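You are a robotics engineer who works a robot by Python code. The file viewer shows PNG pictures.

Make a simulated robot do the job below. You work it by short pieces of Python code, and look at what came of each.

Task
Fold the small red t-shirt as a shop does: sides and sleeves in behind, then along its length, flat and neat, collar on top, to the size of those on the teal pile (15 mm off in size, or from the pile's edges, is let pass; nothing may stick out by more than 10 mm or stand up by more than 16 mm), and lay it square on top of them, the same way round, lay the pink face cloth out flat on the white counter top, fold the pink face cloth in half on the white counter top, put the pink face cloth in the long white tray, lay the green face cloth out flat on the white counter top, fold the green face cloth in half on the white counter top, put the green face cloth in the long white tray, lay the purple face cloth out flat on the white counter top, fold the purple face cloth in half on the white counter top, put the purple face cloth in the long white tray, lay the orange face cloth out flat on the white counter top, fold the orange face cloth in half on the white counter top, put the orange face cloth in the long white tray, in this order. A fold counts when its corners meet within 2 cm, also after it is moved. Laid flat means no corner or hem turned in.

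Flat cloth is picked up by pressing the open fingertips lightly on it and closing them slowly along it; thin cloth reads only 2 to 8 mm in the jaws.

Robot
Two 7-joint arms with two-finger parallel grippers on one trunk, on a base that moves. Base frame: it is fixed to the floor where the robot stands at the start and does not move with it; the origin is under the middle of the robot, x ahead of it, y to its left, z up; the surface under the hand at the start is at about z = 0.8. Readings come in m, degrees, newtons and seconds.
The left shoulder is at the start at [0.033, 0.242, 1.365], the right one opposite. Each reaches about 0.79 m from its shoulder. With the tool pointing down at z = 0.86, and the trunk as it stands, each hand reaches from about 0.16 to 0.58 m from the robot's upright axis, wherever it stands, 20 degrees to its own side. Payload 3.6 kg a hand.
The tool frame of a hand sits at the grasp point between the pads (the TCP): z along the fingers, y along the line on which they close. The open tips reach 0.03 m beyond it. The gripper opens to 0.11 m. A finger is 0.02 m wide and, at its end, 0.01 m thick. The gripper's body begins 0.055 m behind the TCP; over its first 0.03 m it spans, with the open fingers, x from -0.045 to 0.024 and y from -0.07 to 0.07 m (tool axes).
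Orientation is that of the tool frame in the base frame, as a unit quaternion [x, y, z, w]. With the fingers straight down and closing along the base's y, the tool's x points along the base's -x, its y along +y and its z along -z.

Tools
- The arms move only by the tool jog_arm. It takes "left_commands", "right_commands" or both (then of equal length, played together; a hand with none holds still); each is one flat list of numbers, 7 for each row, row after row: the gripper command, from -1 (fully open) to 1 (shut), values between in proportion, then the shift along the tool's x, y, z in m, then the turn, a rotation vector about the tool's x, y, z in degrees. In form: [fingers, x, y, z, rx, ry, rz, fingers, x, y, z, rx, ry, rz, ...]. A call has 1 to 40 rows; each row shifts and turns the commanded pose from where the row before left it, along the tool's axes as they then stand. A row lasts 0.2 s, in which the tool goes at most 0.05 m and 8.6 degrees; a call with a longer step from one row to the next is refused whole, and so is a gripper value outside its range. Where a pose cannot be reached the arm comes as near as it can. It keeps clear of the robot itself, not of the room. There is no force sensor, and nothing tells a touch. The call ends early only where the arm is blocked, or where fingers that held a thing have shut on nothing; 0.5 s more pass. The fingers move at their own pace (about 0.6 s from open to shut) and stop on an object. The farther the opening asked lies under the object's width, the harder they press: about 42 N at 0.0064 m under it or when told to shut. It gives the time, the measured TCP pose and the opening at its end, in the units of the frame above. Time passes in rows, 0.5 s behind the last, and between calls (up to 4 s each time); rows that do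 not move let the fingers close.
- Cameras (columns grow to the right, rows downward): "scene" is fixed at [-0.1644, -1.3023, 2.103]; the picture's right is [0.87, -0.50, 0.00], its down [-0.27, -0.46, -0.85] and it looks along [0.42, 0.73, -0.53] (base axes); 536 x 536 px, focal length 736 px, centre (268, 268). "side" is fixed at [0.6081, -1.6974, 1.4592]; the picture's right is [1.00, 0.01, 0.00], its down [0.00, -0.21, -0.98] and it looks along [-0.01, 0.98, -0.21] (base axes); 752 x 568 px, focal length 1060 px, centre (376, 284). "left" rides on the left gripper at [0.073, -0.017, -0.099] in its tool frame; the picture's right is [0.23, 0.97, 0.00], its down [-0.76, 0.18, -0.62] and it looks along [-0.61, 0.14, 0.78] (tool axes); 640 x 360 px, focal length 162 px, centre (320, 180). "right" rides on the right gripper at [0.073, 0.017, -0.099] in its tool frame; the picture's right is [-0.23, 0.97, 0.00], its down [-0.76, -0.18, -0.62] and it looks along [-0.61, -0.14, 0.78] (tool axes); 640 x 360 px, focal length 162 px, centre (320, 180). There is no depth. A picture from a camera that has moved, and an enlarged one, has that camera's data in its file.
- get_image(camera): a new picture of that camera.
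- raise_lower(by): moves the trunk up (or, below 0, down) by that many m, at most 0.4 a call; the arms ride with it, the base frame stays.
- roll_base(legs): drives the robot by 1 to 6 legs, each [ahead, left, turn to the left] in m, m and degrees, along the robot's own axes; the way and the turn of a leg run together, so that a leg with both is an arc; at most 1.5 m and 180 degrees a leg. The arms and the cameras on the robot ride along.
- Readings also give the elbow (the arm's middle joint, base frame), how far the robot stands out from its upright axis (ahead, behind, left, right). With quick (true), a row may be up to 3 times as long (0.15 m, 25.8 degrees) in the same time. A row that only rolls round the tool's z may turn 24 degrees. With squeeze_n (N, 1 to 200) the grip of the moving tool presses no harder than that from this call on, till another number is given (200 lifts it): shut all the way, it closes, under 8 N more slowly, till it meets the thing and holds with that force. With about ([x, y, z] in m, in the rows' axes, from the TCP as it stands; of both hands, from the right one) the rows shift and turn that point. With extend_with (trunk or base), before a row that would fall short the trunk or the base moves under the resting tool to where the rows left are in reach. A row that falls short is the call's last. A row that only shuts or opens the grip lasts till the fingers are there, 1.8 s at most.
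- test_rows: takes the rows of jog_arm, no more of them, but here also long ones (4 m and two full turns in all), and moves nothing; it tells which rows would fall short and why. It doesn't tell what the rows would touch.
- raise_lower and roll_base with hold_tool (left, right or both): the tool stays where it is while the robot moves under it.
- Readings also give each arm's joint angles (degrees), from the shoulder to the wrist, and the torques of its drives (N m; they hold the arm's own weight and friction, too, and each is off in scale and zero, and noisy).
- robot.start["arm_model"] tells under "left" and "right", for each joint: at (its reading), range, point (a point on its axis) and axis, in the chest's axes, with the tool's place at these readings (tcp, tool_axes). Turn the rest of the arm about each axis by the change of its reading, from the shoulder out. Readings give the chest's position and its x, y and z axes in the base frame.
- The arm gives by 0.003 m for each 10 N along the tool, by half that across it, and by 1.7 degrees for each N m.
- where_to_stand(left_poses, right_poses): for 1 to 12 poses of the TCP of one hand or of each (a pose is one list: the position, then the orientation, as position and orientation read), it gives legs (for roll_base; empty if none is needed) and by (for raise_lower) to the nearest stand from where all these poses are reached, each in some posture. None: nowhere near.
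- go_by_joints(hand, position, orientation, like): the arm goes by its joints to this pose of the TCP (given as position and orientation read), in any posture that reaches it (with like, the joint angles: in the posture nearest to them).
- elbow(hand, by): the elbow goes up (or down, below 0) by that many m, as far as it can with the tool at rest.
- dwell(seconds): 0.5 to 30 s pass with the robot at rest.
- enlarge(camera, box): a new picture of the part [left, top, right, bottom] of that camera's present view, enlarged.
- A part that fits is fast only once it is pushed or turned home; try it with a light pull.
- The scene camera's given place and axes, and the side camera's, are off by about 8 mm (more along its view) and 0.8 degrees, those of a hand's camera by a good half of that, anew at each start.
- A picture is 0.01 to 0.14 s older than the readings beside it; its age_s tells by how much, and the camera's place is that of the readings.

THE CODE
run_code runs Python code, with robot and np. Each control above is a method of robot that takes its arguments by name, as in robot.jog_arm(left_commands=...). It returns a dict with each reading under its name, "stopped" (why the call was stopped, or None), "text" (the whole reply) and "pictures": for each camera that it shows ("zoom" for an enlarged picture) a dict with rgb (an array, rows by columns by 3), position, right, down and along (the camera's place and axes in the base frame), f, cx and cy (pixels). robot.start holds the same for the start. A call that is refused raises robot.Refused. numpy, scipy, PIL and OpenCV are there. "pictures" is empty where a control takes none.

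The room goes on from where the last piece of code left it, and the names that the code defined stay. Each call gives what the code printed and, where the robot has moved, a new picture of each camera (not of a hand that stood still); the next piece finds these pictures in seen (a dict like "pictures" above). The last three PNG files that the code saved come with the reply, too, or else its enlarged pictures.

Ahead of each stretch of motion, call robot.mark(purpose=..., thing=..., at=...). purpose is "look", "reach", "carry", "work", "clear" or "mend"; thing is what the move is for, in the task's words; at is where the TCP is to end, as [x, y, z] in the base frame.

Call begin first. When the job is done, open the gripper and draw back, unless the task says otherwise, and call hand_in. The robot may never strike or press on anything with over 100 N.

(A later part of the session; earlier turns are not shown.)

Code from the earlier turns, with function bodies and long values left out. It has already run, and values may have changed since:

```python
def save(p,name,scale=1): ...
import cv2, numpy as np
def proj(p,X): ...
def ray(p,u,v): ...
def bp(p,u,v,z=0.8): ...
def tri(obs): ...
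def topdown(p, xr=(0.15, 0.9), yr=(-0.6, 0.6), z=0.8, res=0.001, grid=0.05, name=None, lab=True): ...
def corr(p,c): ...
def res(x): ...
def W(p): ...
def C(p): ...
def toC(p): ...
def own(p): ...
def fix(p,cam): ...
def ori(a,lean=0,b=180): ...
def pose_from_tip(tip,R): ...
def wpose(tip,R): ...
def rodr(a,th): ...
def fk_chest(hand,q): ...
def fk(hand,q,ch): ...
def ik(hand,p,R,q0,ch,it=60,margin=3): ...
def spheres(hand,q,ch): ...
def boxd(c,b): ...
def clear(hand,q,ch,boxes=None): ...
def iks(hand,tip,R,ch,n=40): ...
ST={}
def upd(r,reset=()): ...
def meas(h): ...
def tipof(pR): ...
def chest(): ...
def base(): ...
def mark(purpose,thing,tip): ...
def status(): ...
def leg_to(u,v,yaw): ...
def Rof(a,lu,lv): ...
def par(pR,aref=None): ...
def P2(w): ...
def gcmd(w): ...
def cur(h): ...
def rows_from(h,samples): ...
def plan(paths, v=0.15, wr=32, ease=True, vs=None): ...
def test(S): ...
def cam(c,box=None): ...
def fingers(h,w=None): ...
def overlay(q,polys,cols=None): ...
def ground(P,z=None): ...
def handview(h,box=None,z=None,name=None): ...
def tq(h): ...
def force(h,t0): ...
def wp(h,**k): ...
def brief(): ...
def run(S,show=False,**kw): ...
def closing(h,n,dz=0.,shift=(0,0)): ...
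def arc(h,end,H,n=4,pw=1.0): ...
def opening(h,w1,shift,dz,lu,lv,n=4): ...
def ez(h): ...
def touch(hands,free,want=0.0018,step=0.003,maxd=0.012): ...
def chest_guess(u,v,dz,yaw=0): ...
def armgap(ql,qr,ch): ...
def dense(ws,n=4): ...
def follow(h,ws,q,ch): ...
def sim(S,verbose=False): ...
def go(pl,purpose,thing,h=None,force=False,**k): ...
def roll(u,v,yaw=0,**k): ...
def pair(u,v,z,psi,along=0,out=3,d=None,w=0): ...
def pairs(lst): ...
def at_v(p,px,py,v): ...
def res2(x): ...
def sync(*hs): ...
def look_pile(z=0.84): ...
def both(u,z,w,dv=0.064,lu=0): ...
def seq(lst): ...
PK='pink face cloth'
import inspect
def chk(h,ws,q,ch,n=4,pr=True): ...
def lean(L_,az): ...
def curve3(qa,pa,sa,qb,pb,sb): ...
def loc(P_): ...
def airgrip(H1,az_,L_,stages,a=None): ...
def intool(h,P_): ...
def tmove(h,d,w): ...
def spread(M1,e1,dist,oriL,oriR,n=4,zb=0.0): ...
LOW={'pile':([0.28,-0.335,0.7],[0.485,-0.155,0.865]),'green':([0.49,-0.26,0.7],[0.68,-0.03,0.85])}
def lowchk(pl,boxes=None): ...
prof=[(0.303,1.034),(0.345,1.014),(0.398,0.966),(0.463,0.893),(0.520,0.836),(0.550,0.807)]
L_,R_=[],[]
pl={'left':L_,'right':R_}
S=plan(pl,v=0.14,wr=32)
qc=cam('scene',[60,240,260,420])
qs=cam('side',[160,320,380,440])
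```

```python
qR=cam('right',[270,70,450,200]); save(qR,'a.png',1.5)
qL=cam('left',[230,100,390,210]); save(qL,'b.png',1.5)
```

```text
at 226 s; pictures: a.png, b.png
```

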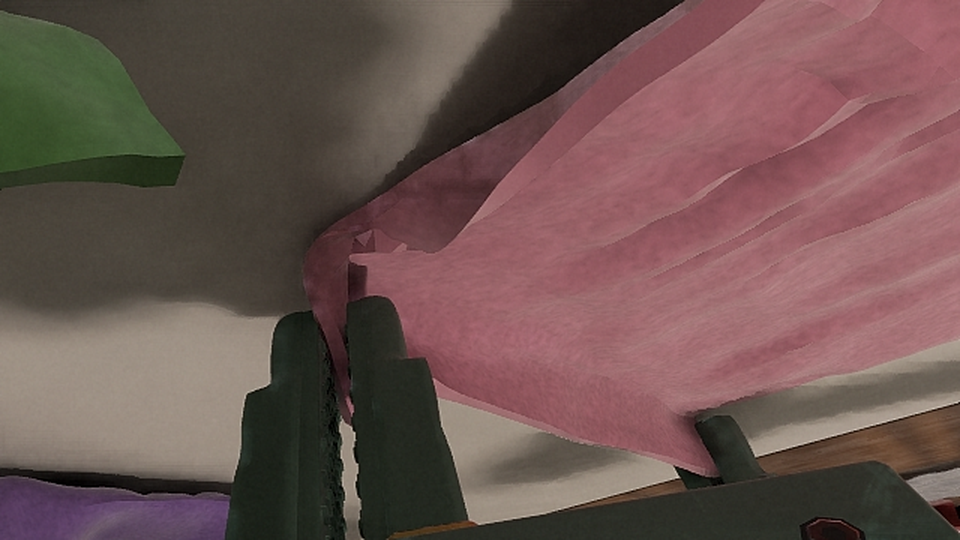

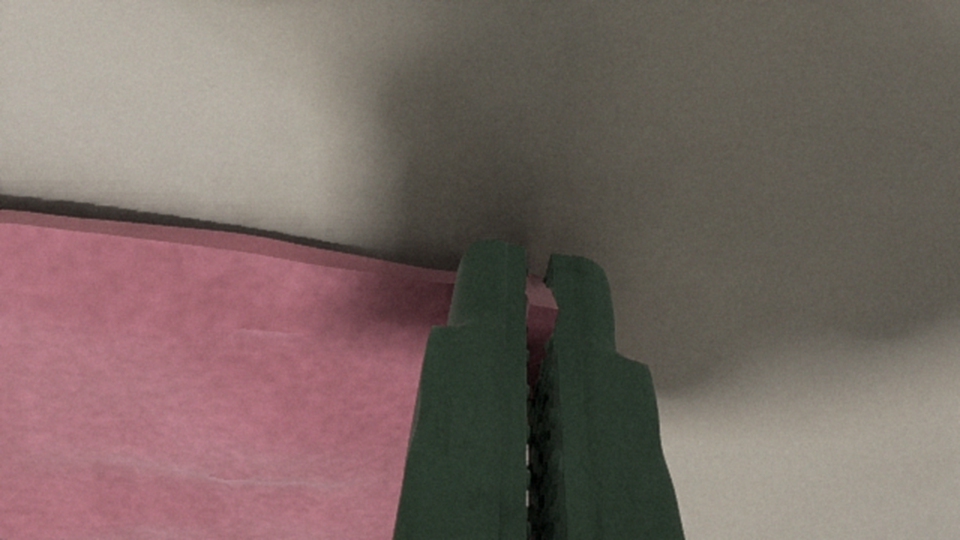

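```python
l0,r0=np.array(cur('left')),np.array(cur('right'))
dR=np.array([np.cos(np.radians(r0[3]+90)),np.sin(np.radians(r0[3]+90)),0])
L_=[wp('left',d=[0.006,0,0.001],w=0.014),wp('left',d=[0.016,0,0.004],w=0.032),wp('left',d=[0.020,0,0.016],w=0.036),wp('left',d=[0.012,0,0.030],w=0.036)]
R_=[wp('right',d=dR*0.006+[0,0,0.001],w=0.014),wp('right',d=dR*0.016+[0,0,0.004],w=0.032),wp('right',d=dR*0.020+[0,0,0.016],w=0.036,a=-122,lu=-17,lv=-25),[0.562,0.028,0.838,-108,-12,-17,0.036]]
pl={'left':L_,'right':R_}
S=plan(pl,vs=[0.03,0.04,0.06,0.08],wr=32); sim(S); lowchk(pl)
mark('clear',PK,L_[-1][:3]); r=run(S,squeeze_n=200)
qc=cam('scene',[60,240,260,420]); save(qc,'a.png',1.5)
qs=cam('side',[160,320,380,440]); save(qs,'b.png',1.3)
```

```text
sim left 8 rows; end q [  61.    7.  -40.   59.   73. -108.  -26.] min clr 0.015@7 max err 0.0000@0
 sim right 8 rows; end q [  69.   22.  -65.   66. -138.   83.  122.] min clr 0.031@7 max err 0.0000@0
 gap 0.153@7
left low clr {'pile': 0.369, 'green': 0.248}
right low clr {'pile': 0.049, 'green': 0.019}
t 228.4 | l tip [0.5624 0.2441 0.8365] err [ 0.4  0.6 -0.5] w 0.0353 F [ 2.9  0.4 -9.2] | r tip [0.5623 0.0269 0.8379] err [ 0.3 -1.1 -0.1] w 0.0349 F [ 3.5  0.7 -2.8]
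at 228 s; pictures: scene, right, left, side, a.png, b.png
```

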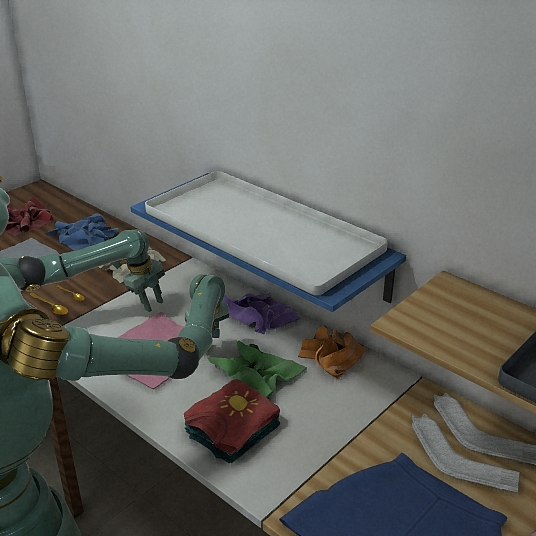

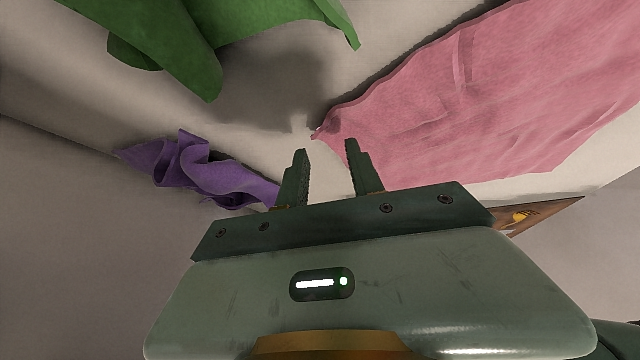

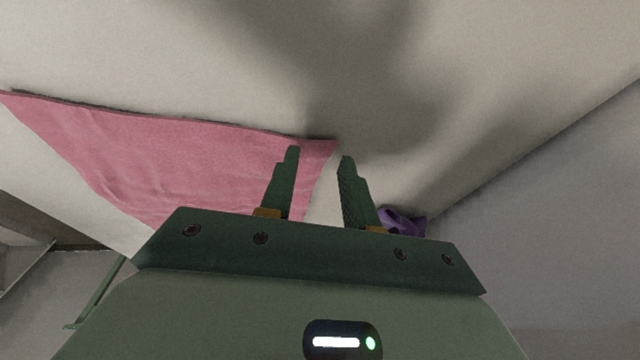

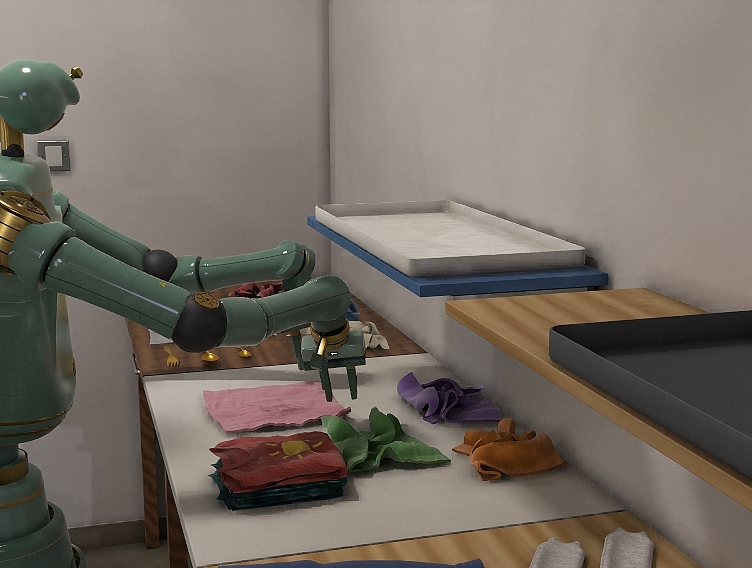

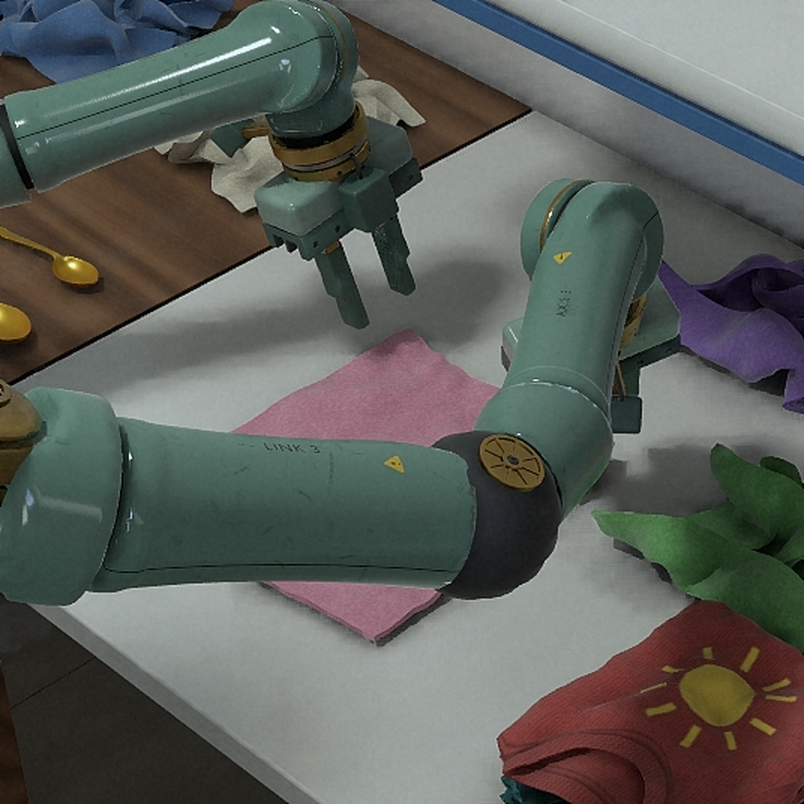

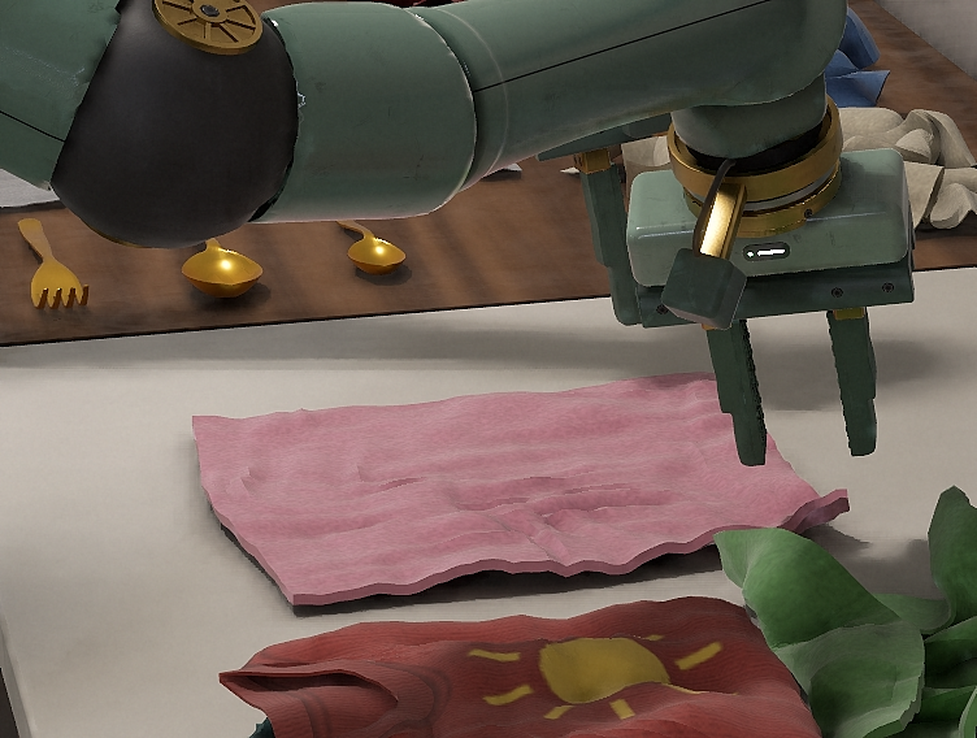

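```python
qR=cam('right',[290,80,400,160]); save(qR,'a.png',1.5)
qs2=cam('side',[310,390,370,430]); save(qs2,'b.png',1)
qRf=cam('right'); qLf=cam('left')
topdown(qRf,xr=(0.28,0.64),yr=(-0.05,0.31),z=0.803,res=0.0005,grid=0.02,name='c.png');
```

```text
at 228 s; pictures: a.png, b.png, c.png
```

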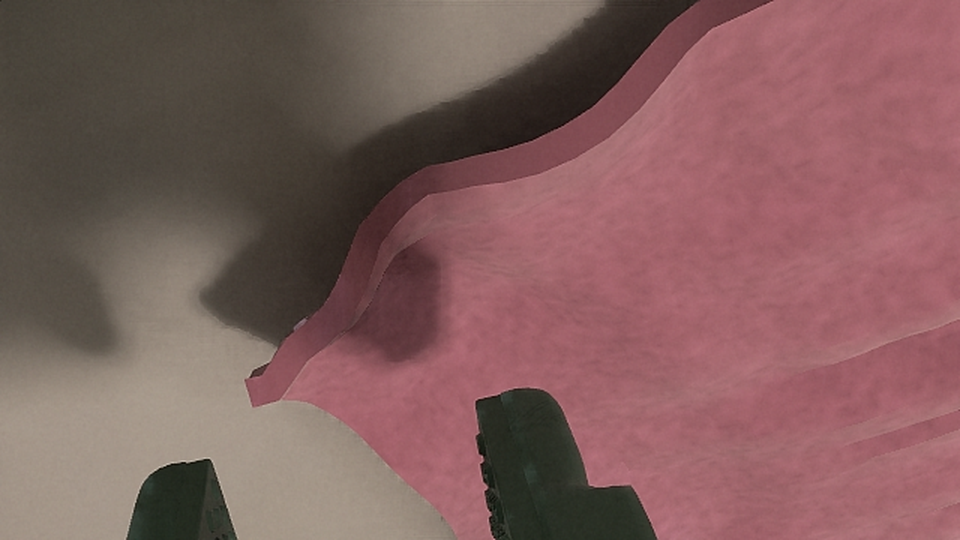

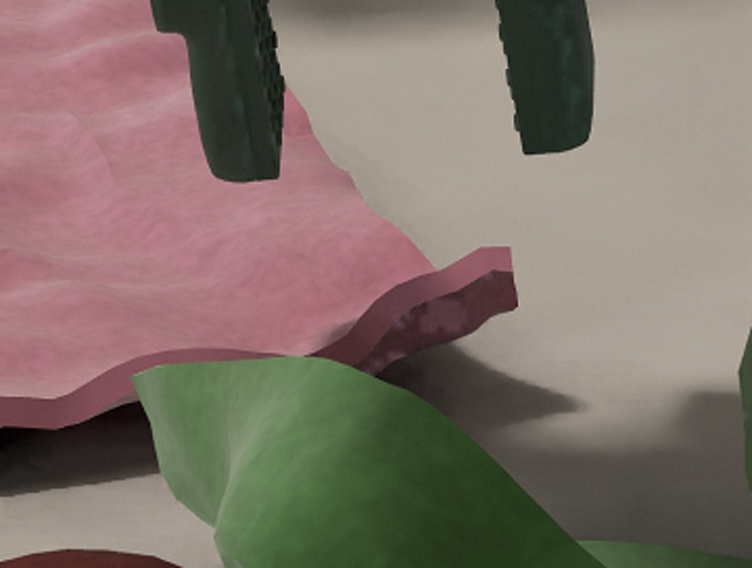

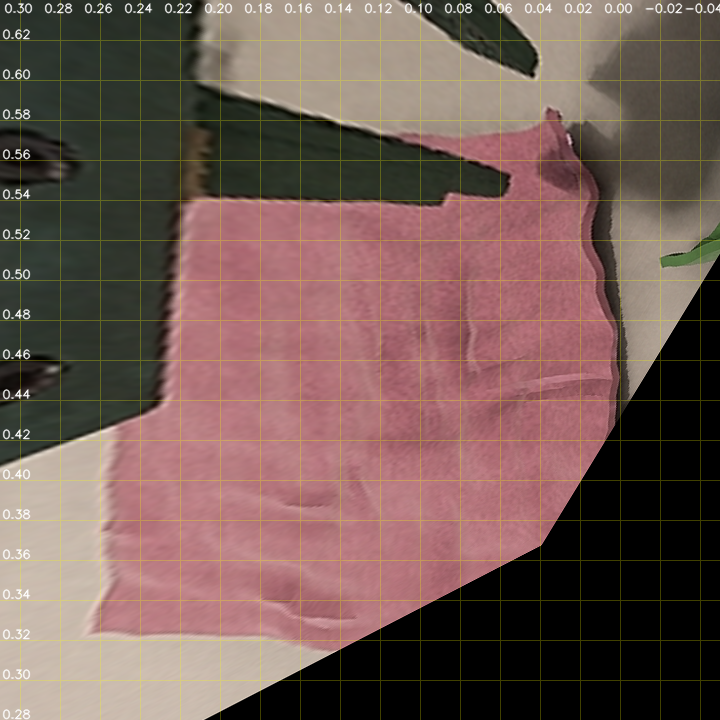

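```python
print('FR tip',tri([(qR,250/1.5,385/1.5),(qs2,513,262)]))
print('edge bump',tri([(qR,425/1.5,180/1.5),(qs2,175,358)]))
print('NR',tri([(qc,376/1.5,640/1.5),(qs,290/1.3,600/1.3)]), bp(qs,290/1.3,600/1.3,0.803), bp(qc,376/1.5,640/1.5,0.803))
print('NL',bp(qs,193/1.3,418/1.3,0.803))
print('FL',bp(qc,410/1.5,329/1.5,0.803))
topdown(qLf,xr=(0.28,0.64),yr=(-0.05,0.31),z=0.803,res=0.0005,grid=0.02,name='c.png');
```

```text
FR tip (array([0.5789, 0.0229, 0.8152]), [np.float64(0.0018), np.float64(0.0018)])
edge bump (array([0.5317, 0.0068, 0.8126]), [np.float64(0.007), np.float64(0.007)])
NR (array([ 0.341 , -0.0046,  0.8043]), [np.float64(0.0006), np.float64(0.0006)]) [ 0.3409 -0.002   0.803 ] [ 0.3426 -0.0029  0.803 ]
NL [0.3353 0.248  0.803 ]
FL [0.5854 0.243  0.803 ]
at 228 s; pictures: c.png
```

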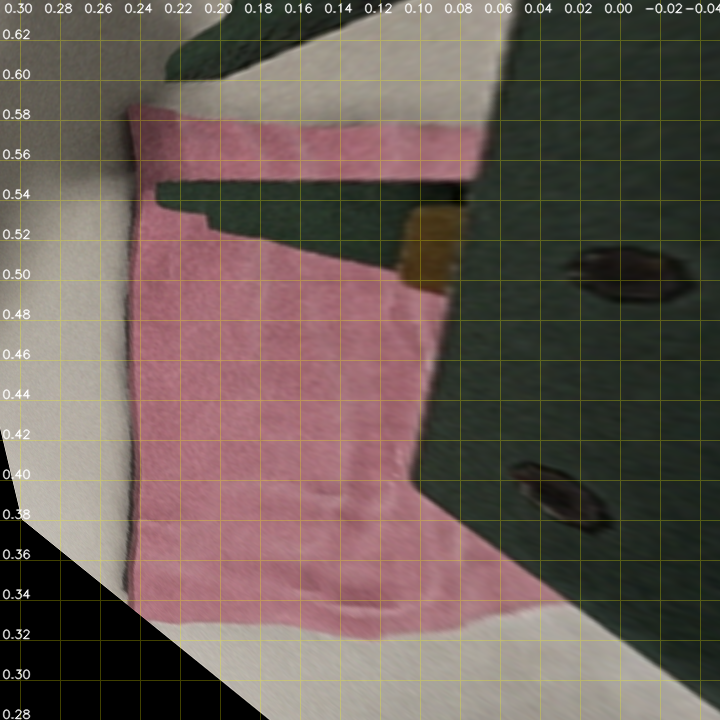

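```python
L_=[[0.553,0.228,0.815,90,-4,4,0.036],[0.550,0.222,0.8025,90,-2,3,0.036]]
R_=[[0.552,0.052,0.825,-95,-5,-6,0.034],[0.550,0.052,0.8075,-92,-2,-3,0.034]]
pl={'left':L_,'right':R_}
S=plan(pl,vs=[0.08,0.04],wr=32); sim(S)
mark('work',PK,R_[-1][:3]); r=run(S)
```

```text
sim left 7 rows; end q [  64.   -0.  -43.   44.   70. -107.  -28.] min clr 0.017@0 max err 0.0000@0
 sim right 7 rows; end q [  76.    6.  -78.   45. -138.   93.  102.] min clr 0.023@2 max err 0.0000@0
 gap 0.077@6
t 230.2 | l tip [0.55   0.2221 0.8026] err [0.  0.1 0.1] w 0.0353 F [ 2.8  0.3 -9.1] | r tip [0.5499 0.0518 0.8077] err [-0.1 -0.2  0.2] w 0.0349 F [ 0.5  0.1 -1.7]
at 230 s; pictures: scene, right, left, side
```

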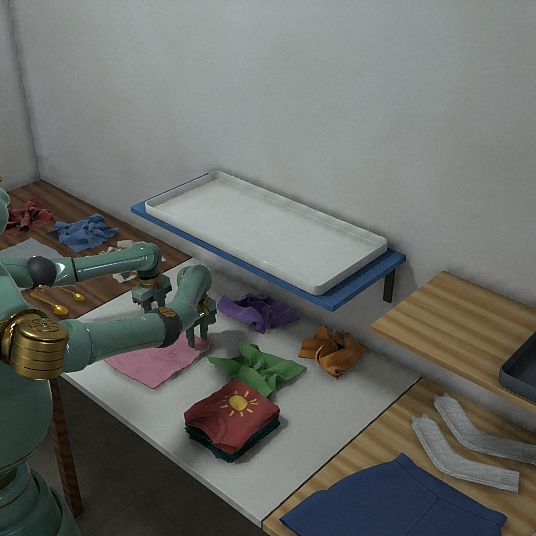

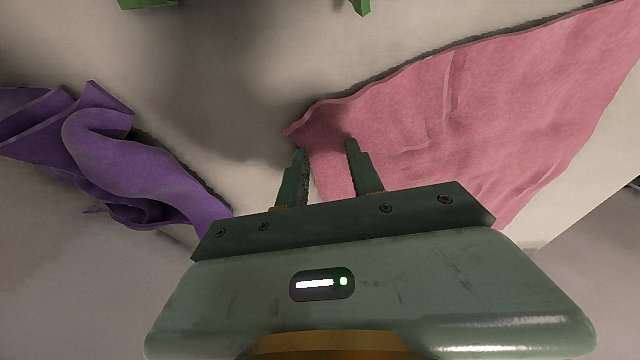

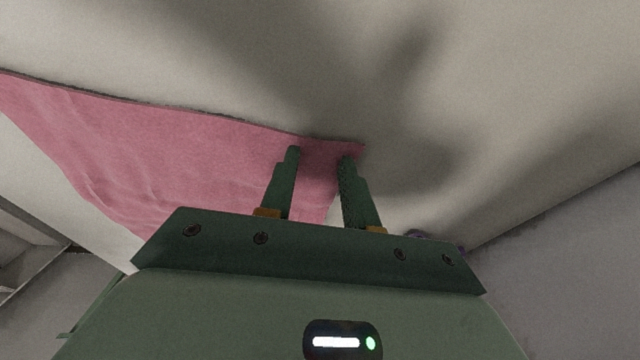

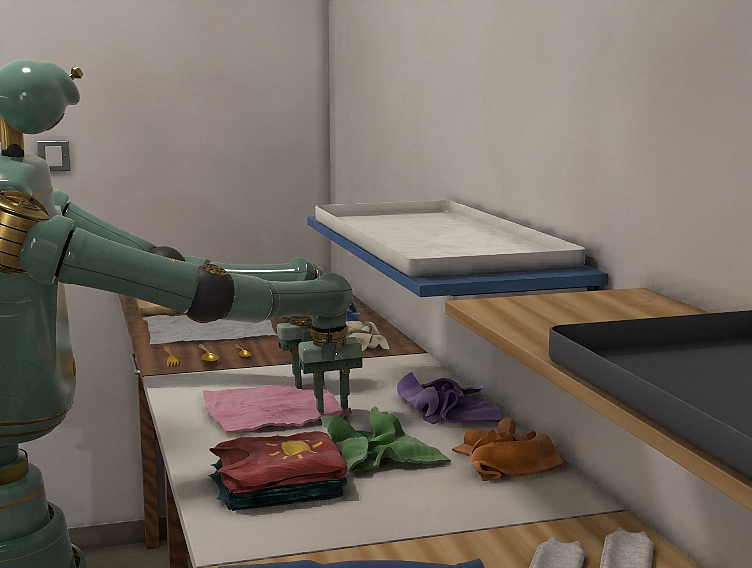

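```python
touch(['left'],{'left':0.0},want=0.001,step=0.003,maxd=0.006)
brief()
R_=[wp('right',v=0.035,z=0.8045),wp('right',u=0.552,v=0.015,z=0.8015)]
S=plan({'right':R_},v=0.035); r=run(S)
qR=cam('right',[260,80,400,180]); save(qR,'a.png',1.5)
```

```text
t 230.7 | l tip [0.5501 0.2221 0.8015] err [0.1 0.1 2. ] w 0.0353 F [ 0.2  1.7 -4. ] | r tip [0.5496 0.0514 0.8082] err [-0.4 -0.6  0.7] w 0.0349 F [-0.8 -0.8 -0.3]
t 230.7 | l tip [0.5501 0.2221 0.8015] err [0.1 0.1 2. ] w 0.0353 F [ 0.2  1.7 -4. ] | r tip [0.5496 0.0514 0.8082] err [-0.4 -0.6  0.7] w 0.0349 F [-0.8 -0.8 -0.3]
t 232.5 | l tip [0.5502 0.222  0.8015] err [0.2 0.  2. ] w 0.0353 F [ 0.5  1.  -4.5] | r tip [0.5513 0.0149 0.8021] err [-0.7 -0.1  0.6] w 0.0338 F [-0.9 -0.2 -0.5]
at 232 s; pictures: scene, right, side, a.png
```

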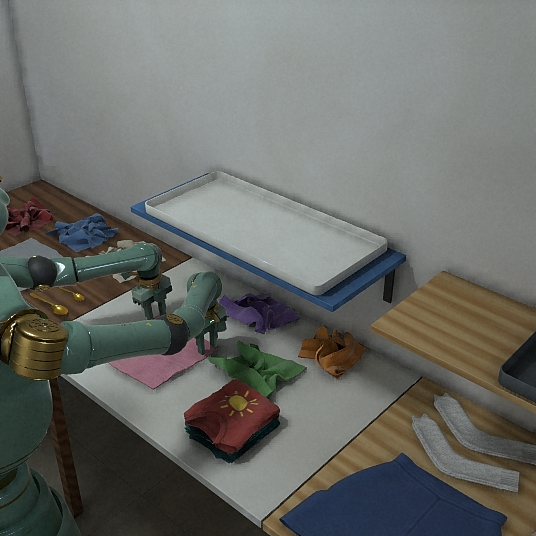

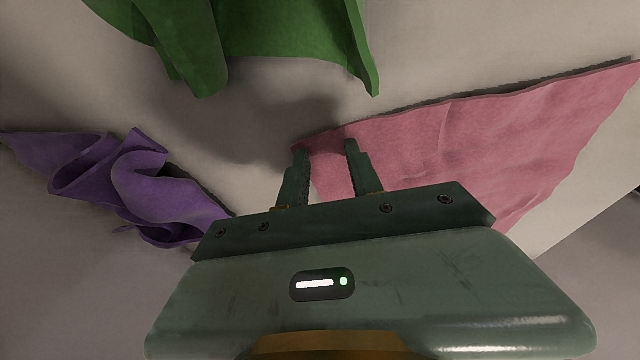

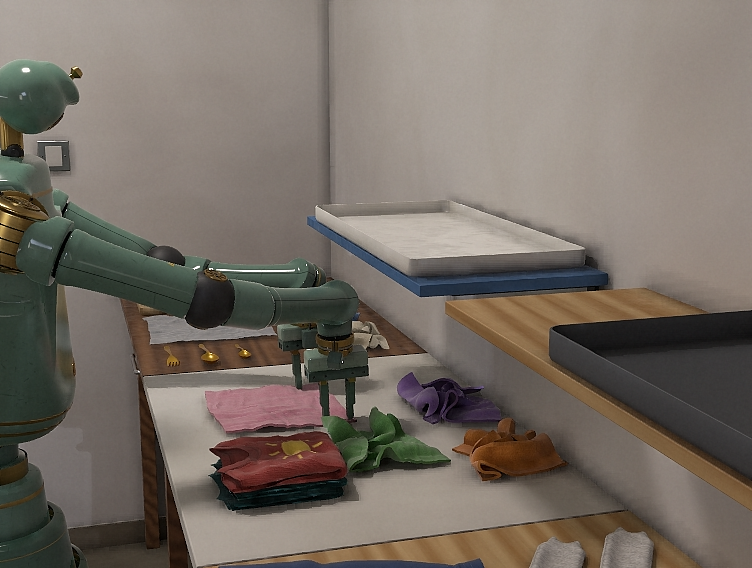

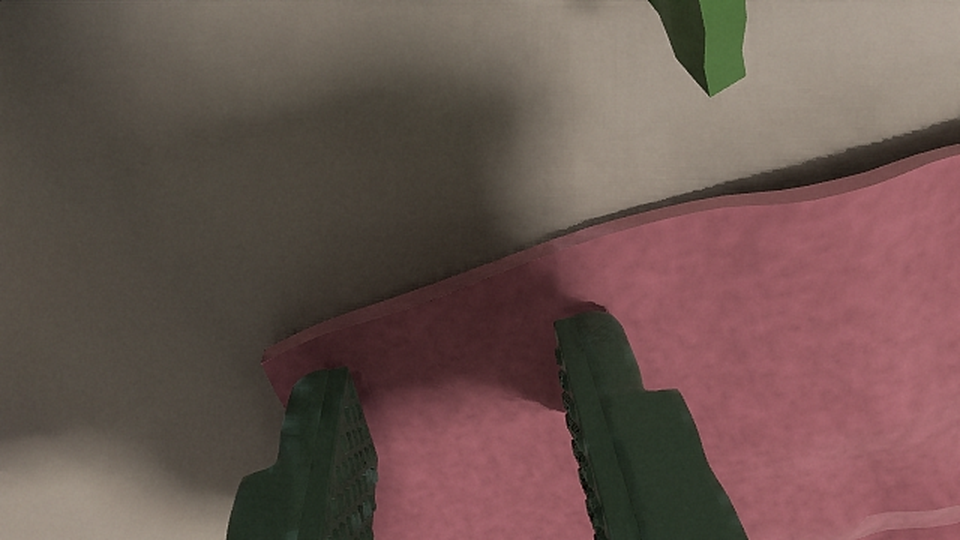

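```python
L_=[wp('left',z=0.812),[0.566,0.226,0.822,90,1,3,0.036]]
R_=[wp('right',z=0.813),[0.566,0.010,0.822,-90,1,-3,0.036]]
pl={'left':L_,'right':R_}
S=plan(pl,vs=[0.04,0.05],wr=32); sim(S)
mark('clear',PK,R_[-1][:3]); r=run(S)
qLf=cam('left'); qRf=cam('right'); qs=cam('side',[160,320,380,440]); save(qs,'c.png',1.3)
topdown(qLf,xr=(0.28,0.64),yr=(-0.05,0.31),z=0.802,res=0.0005,grid=0.02,name='a.png');
topdown(qRf,xr=(0.28,0.64),yr=(-0.05,0.31),z=0.802,res=0.0005,grid=0.02,name='b.png');
```

```text
sim left 5 rows; end q [  73.   -5.  -42.   26.   71. -104.  -36.] min clr 0.015@4 max err 0.0000@0
 sim right 5 rows; end q [  79.    6.  -79.   34. -134.   95.   89.] min clr 0.015@4 max err 0.0000@0
 gap 0.114@1
t 234.1 | l tip [0.5659 0.2264 0.8218] err [-0.1  0.4 -0.2] w 0.0353 F [-1.6 -0.  -8.6] | r tip [0.566  0.0099 0.8222] err [ 0.  -0.1  0.2] w 0.0367 F [ 0.8  1.3 -3.1]
at 234 s; pictures: scene, right, left, side, c.png, a.png, b.png
```

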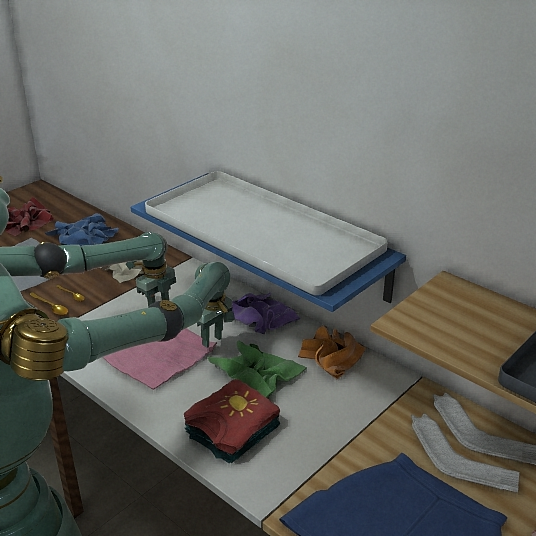

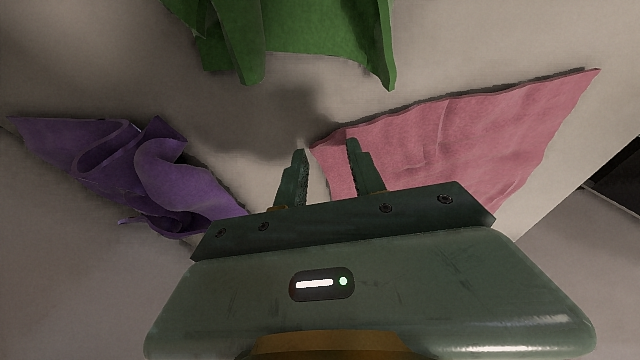

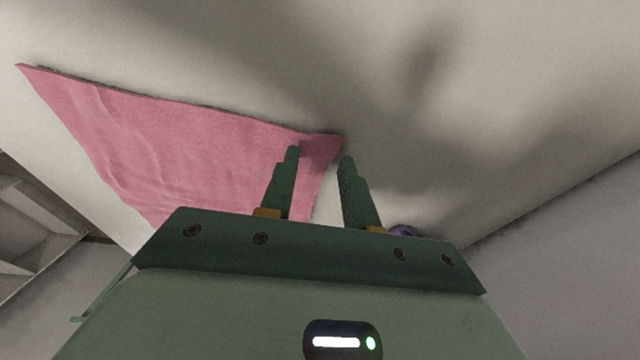

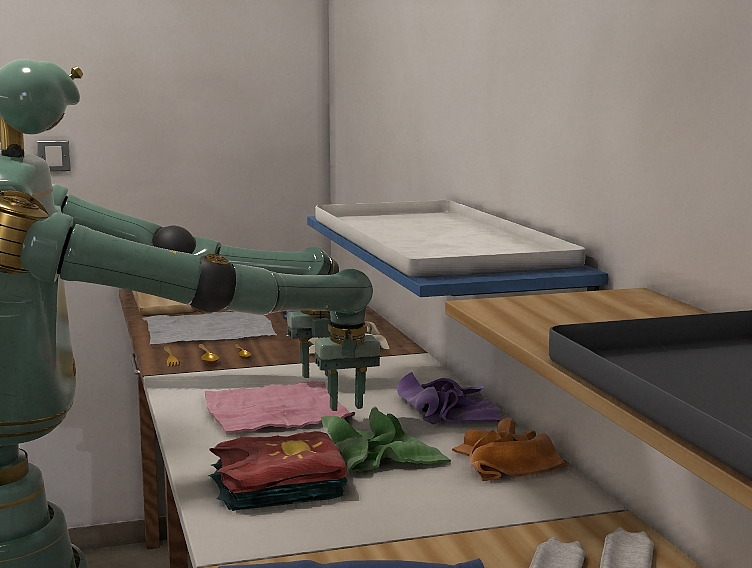

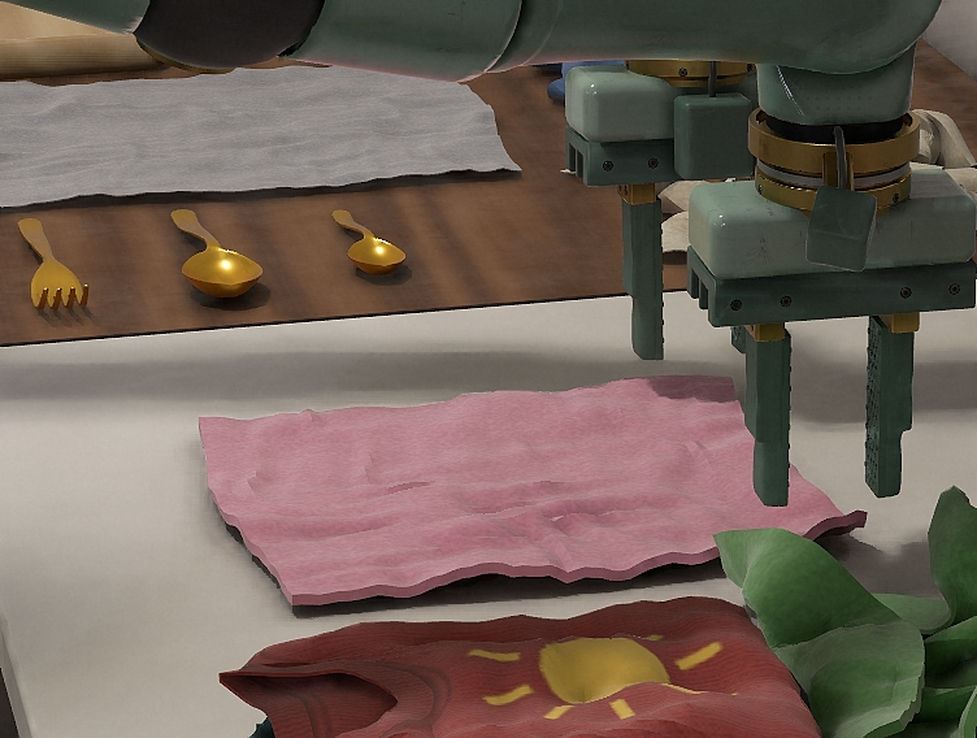

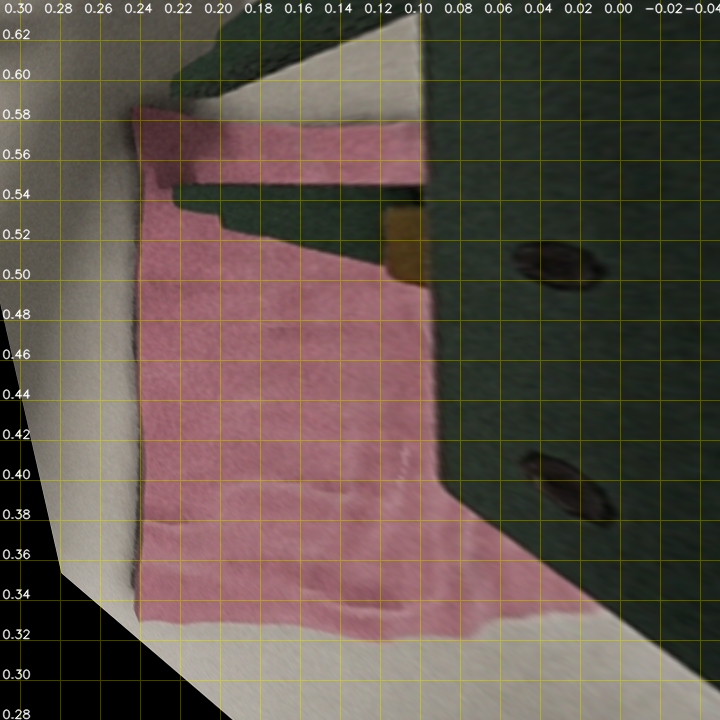

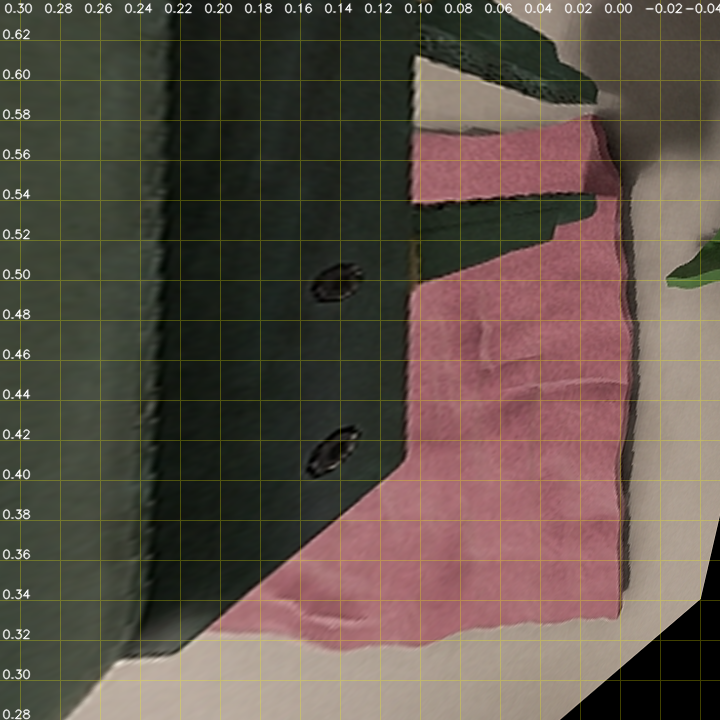

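```python
mark('reach',PK,[0.570,0.226,0.80])
r=roll(-0.01,0.125,0,hold_tool='both'); sync('left','right')
status()
L_=[[0.5695,0.226,0.810,90,5,2,0.036],[0.5695,0.226,0.8025,90,5,2,0.036]]
R_=[[0.5695,0.021,0.810,-90,5,-2,0.036],[0.5695,0.021,0.8025,-90,5,-2,0.036]]
pl={'left':L_,'right':R_}
S=plan(pl,vs=[0.05,0.03],wr=32); sim(S); test(S)
```

```text
base [-0.0047  0.1271  0.    ]
t 235.8 | l tip [0.5665 0.226  0.821 ] err [ 0.5  0.  -1. ] w 0.0353 F [  5.6  -0.4 -10.7] | r tip [0.5665 0.0091 0.8216] err [ 0.5 -0.9 -0.4] w 0.0367 F [-1.1 -1.1 -0.2]
t 235.8 base [-0.005  0.127  0.   ] chest [0.0415 0.1267 1.1966] stopped None
left tip [0.5665 0.226  0.821 ] err [0. 0. 0.] w 0.0353 q [58.7, 4.5, -39.7, 60.6, 79.1, -124.0, -14.4] tq [17.33, 0.26, 2.69, 5.39, -0.04, 0.04, -0.12] clr 0.015
right tip [0.5665 0.0091 0.8216] err [0. 0. 0.] w 0.0367 q [76.2, 17.8, -80.0, 62.9, -136.9, 98.1, 104.0] tq [16.82, -0.94, 6.72, 0.43, 0.14, 0.07, 0.1] clr 0.015
 sim left 5 rows; end q [  62.    1.  -40.   48.   77. -120.  -21.] min clr 0.019@0 max err 0.0000@0
 sim right 5 rows; end q [  76.   10.  -81.   49. -135.   99.   98.] min clr 0.019@0 max err 0.0000@0
 gap 0.105@2
 test: every row is in reach
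at 236 s; pictures: scene, side
```

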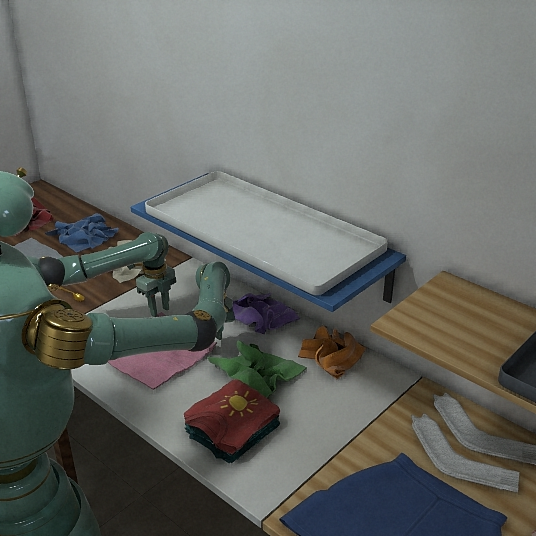

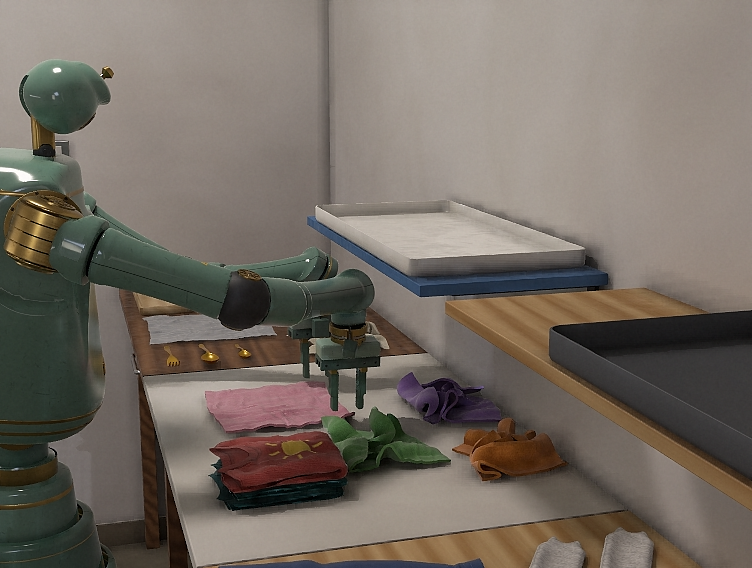

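```python
r=run(S)
fe={h:0.0 for h in ['left','right']}
touch(['left','right'],fe,want=0.0012,step=0.0025,maxd=0.008)
qL=cam('left',[250,100,390,190]); save(qL,'a.png',1.2)
qR=cam('right',[250,100,390,190]); save(qR,'b.png',1.2)
print(closing('left',4))
```

```text
t 237.3 | l tip [0.5687 0.2262 0.8023] err [-0.8  0.2 -0.2] w 0.0353 F [ 0.3  1.7 -9.2] | r tip [0.5691 0.0215 0.8026] err [-0.4  0.5  0.1] w 0.0367 F [ 1.5  1.  -2.9]
t 237.8 | l tip [0.5696 0.2261 0.8002] err [0.1 0.1 0.2] w 0.0353 F [ 2.3  0.9 -9.9] | r tip [0.5691 0.0208 0.8   ] err [-0.4 -0.2  0. ] w 0.0367 F [-0.6 -0.6 -0.8]
t 238.2 | l tip [0.569  0.2259 0.7996] err [-0.5 -0.1  2.1] w 0.0353 F [ 1.8  1.  -4.7] | r tip [0.5692 0.0207 0.7987] err [-0.3 -0.3  1.2] w 0.0367 F [-1.  -0.8  1.8]
[[ 0.5695  0.226   0.7975 90.      5.      2.      0.0302]
 [ 0.5695  0.226   0.7975 90.      5.      2.      0.0245]
 [ 0.5695  0.226   0.7975 90.      5.      2.      0.0187]
 [ 0.5695  0.226   0.7975 90.      5.      2.      0.013 ]
 [ 0.5695  0.226   0.7975 90.      5.      2.      0.    ]
 [ 0.5695  0.226   0.7975 90.      5.      2.      0.    ]]
at 238 s; pictures: scene, right, left, side, a.png, b.png
```

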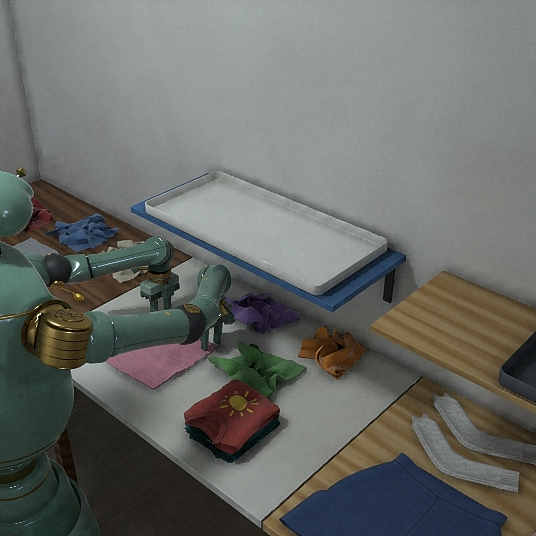

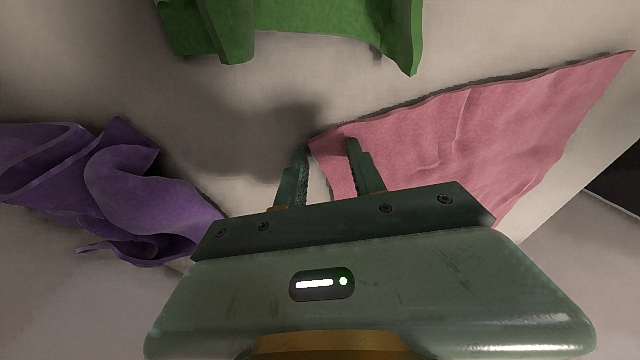

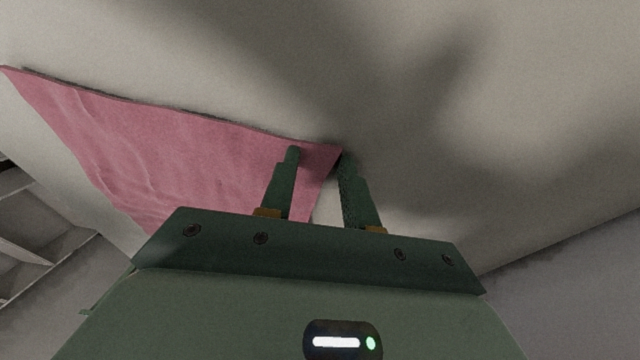

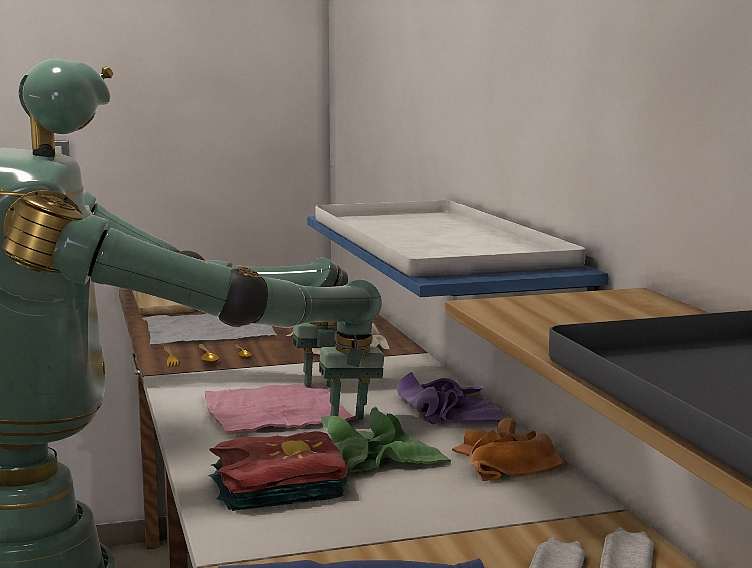

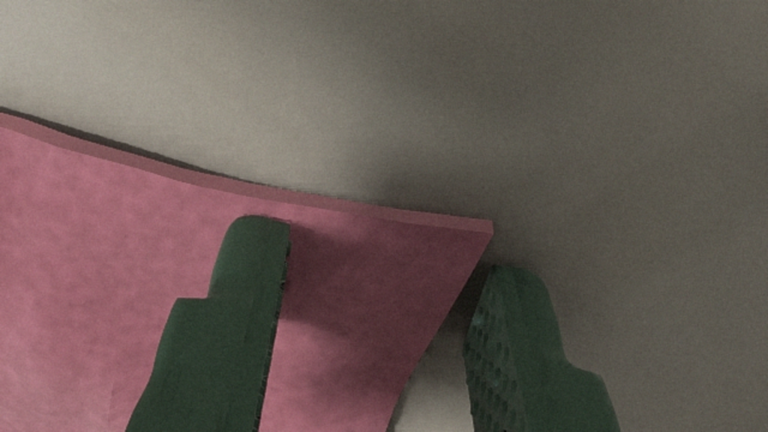

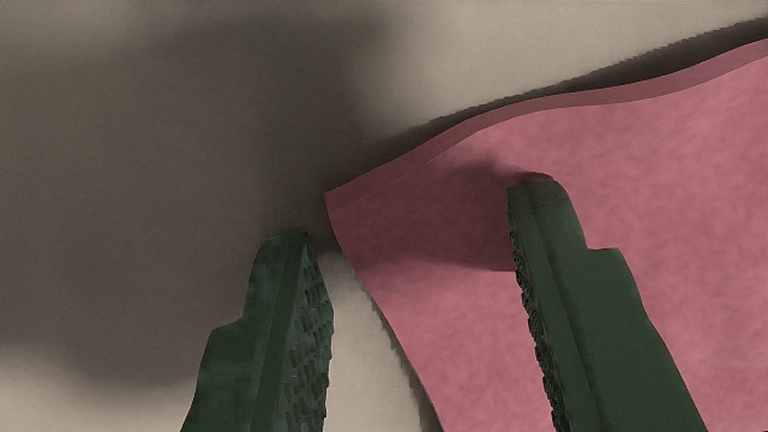

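```python
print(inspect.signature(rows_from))
def runw(pl,**kw):
    # one row per waypoint
    return run({h:np.array(pl[h]) for h in pl},**kw)
print(type(S), S.keys() if isinstance(S,dict) else '', np.array(S['left']).shape)
```

```text
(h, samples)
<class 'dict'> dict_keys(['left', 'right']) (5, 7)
at 238 s; pictures: none, as the robot has not moved
```

```python
r=run({'left':closing('left',4),'right':closing('right',4)},squeeze_n=20)
qL=cam('left',[250,100,390,190]); save(qL,'a.png',1.2)
qR=cam('right',[250,100,390,190]); save(qR,'b.png',1.2)
qs=cam('side',[290,360,380,430]); save(qs,'c.png',1)
```

```text
t 242.0 | l tip [0.5688 0.2256 0.8005] err [-0.7 -0.4  3. ] w 0.0047 F [ 2.3 -0.5 -4.1] | r tip [0.5687 0.0219 0.7995] err [-0.8  0.9  2. ] w 0.0043 F [-0.1  1.9  1.9]
at 242 s; pictures: scene, right, left, side, a.png, b.png, c.png
```

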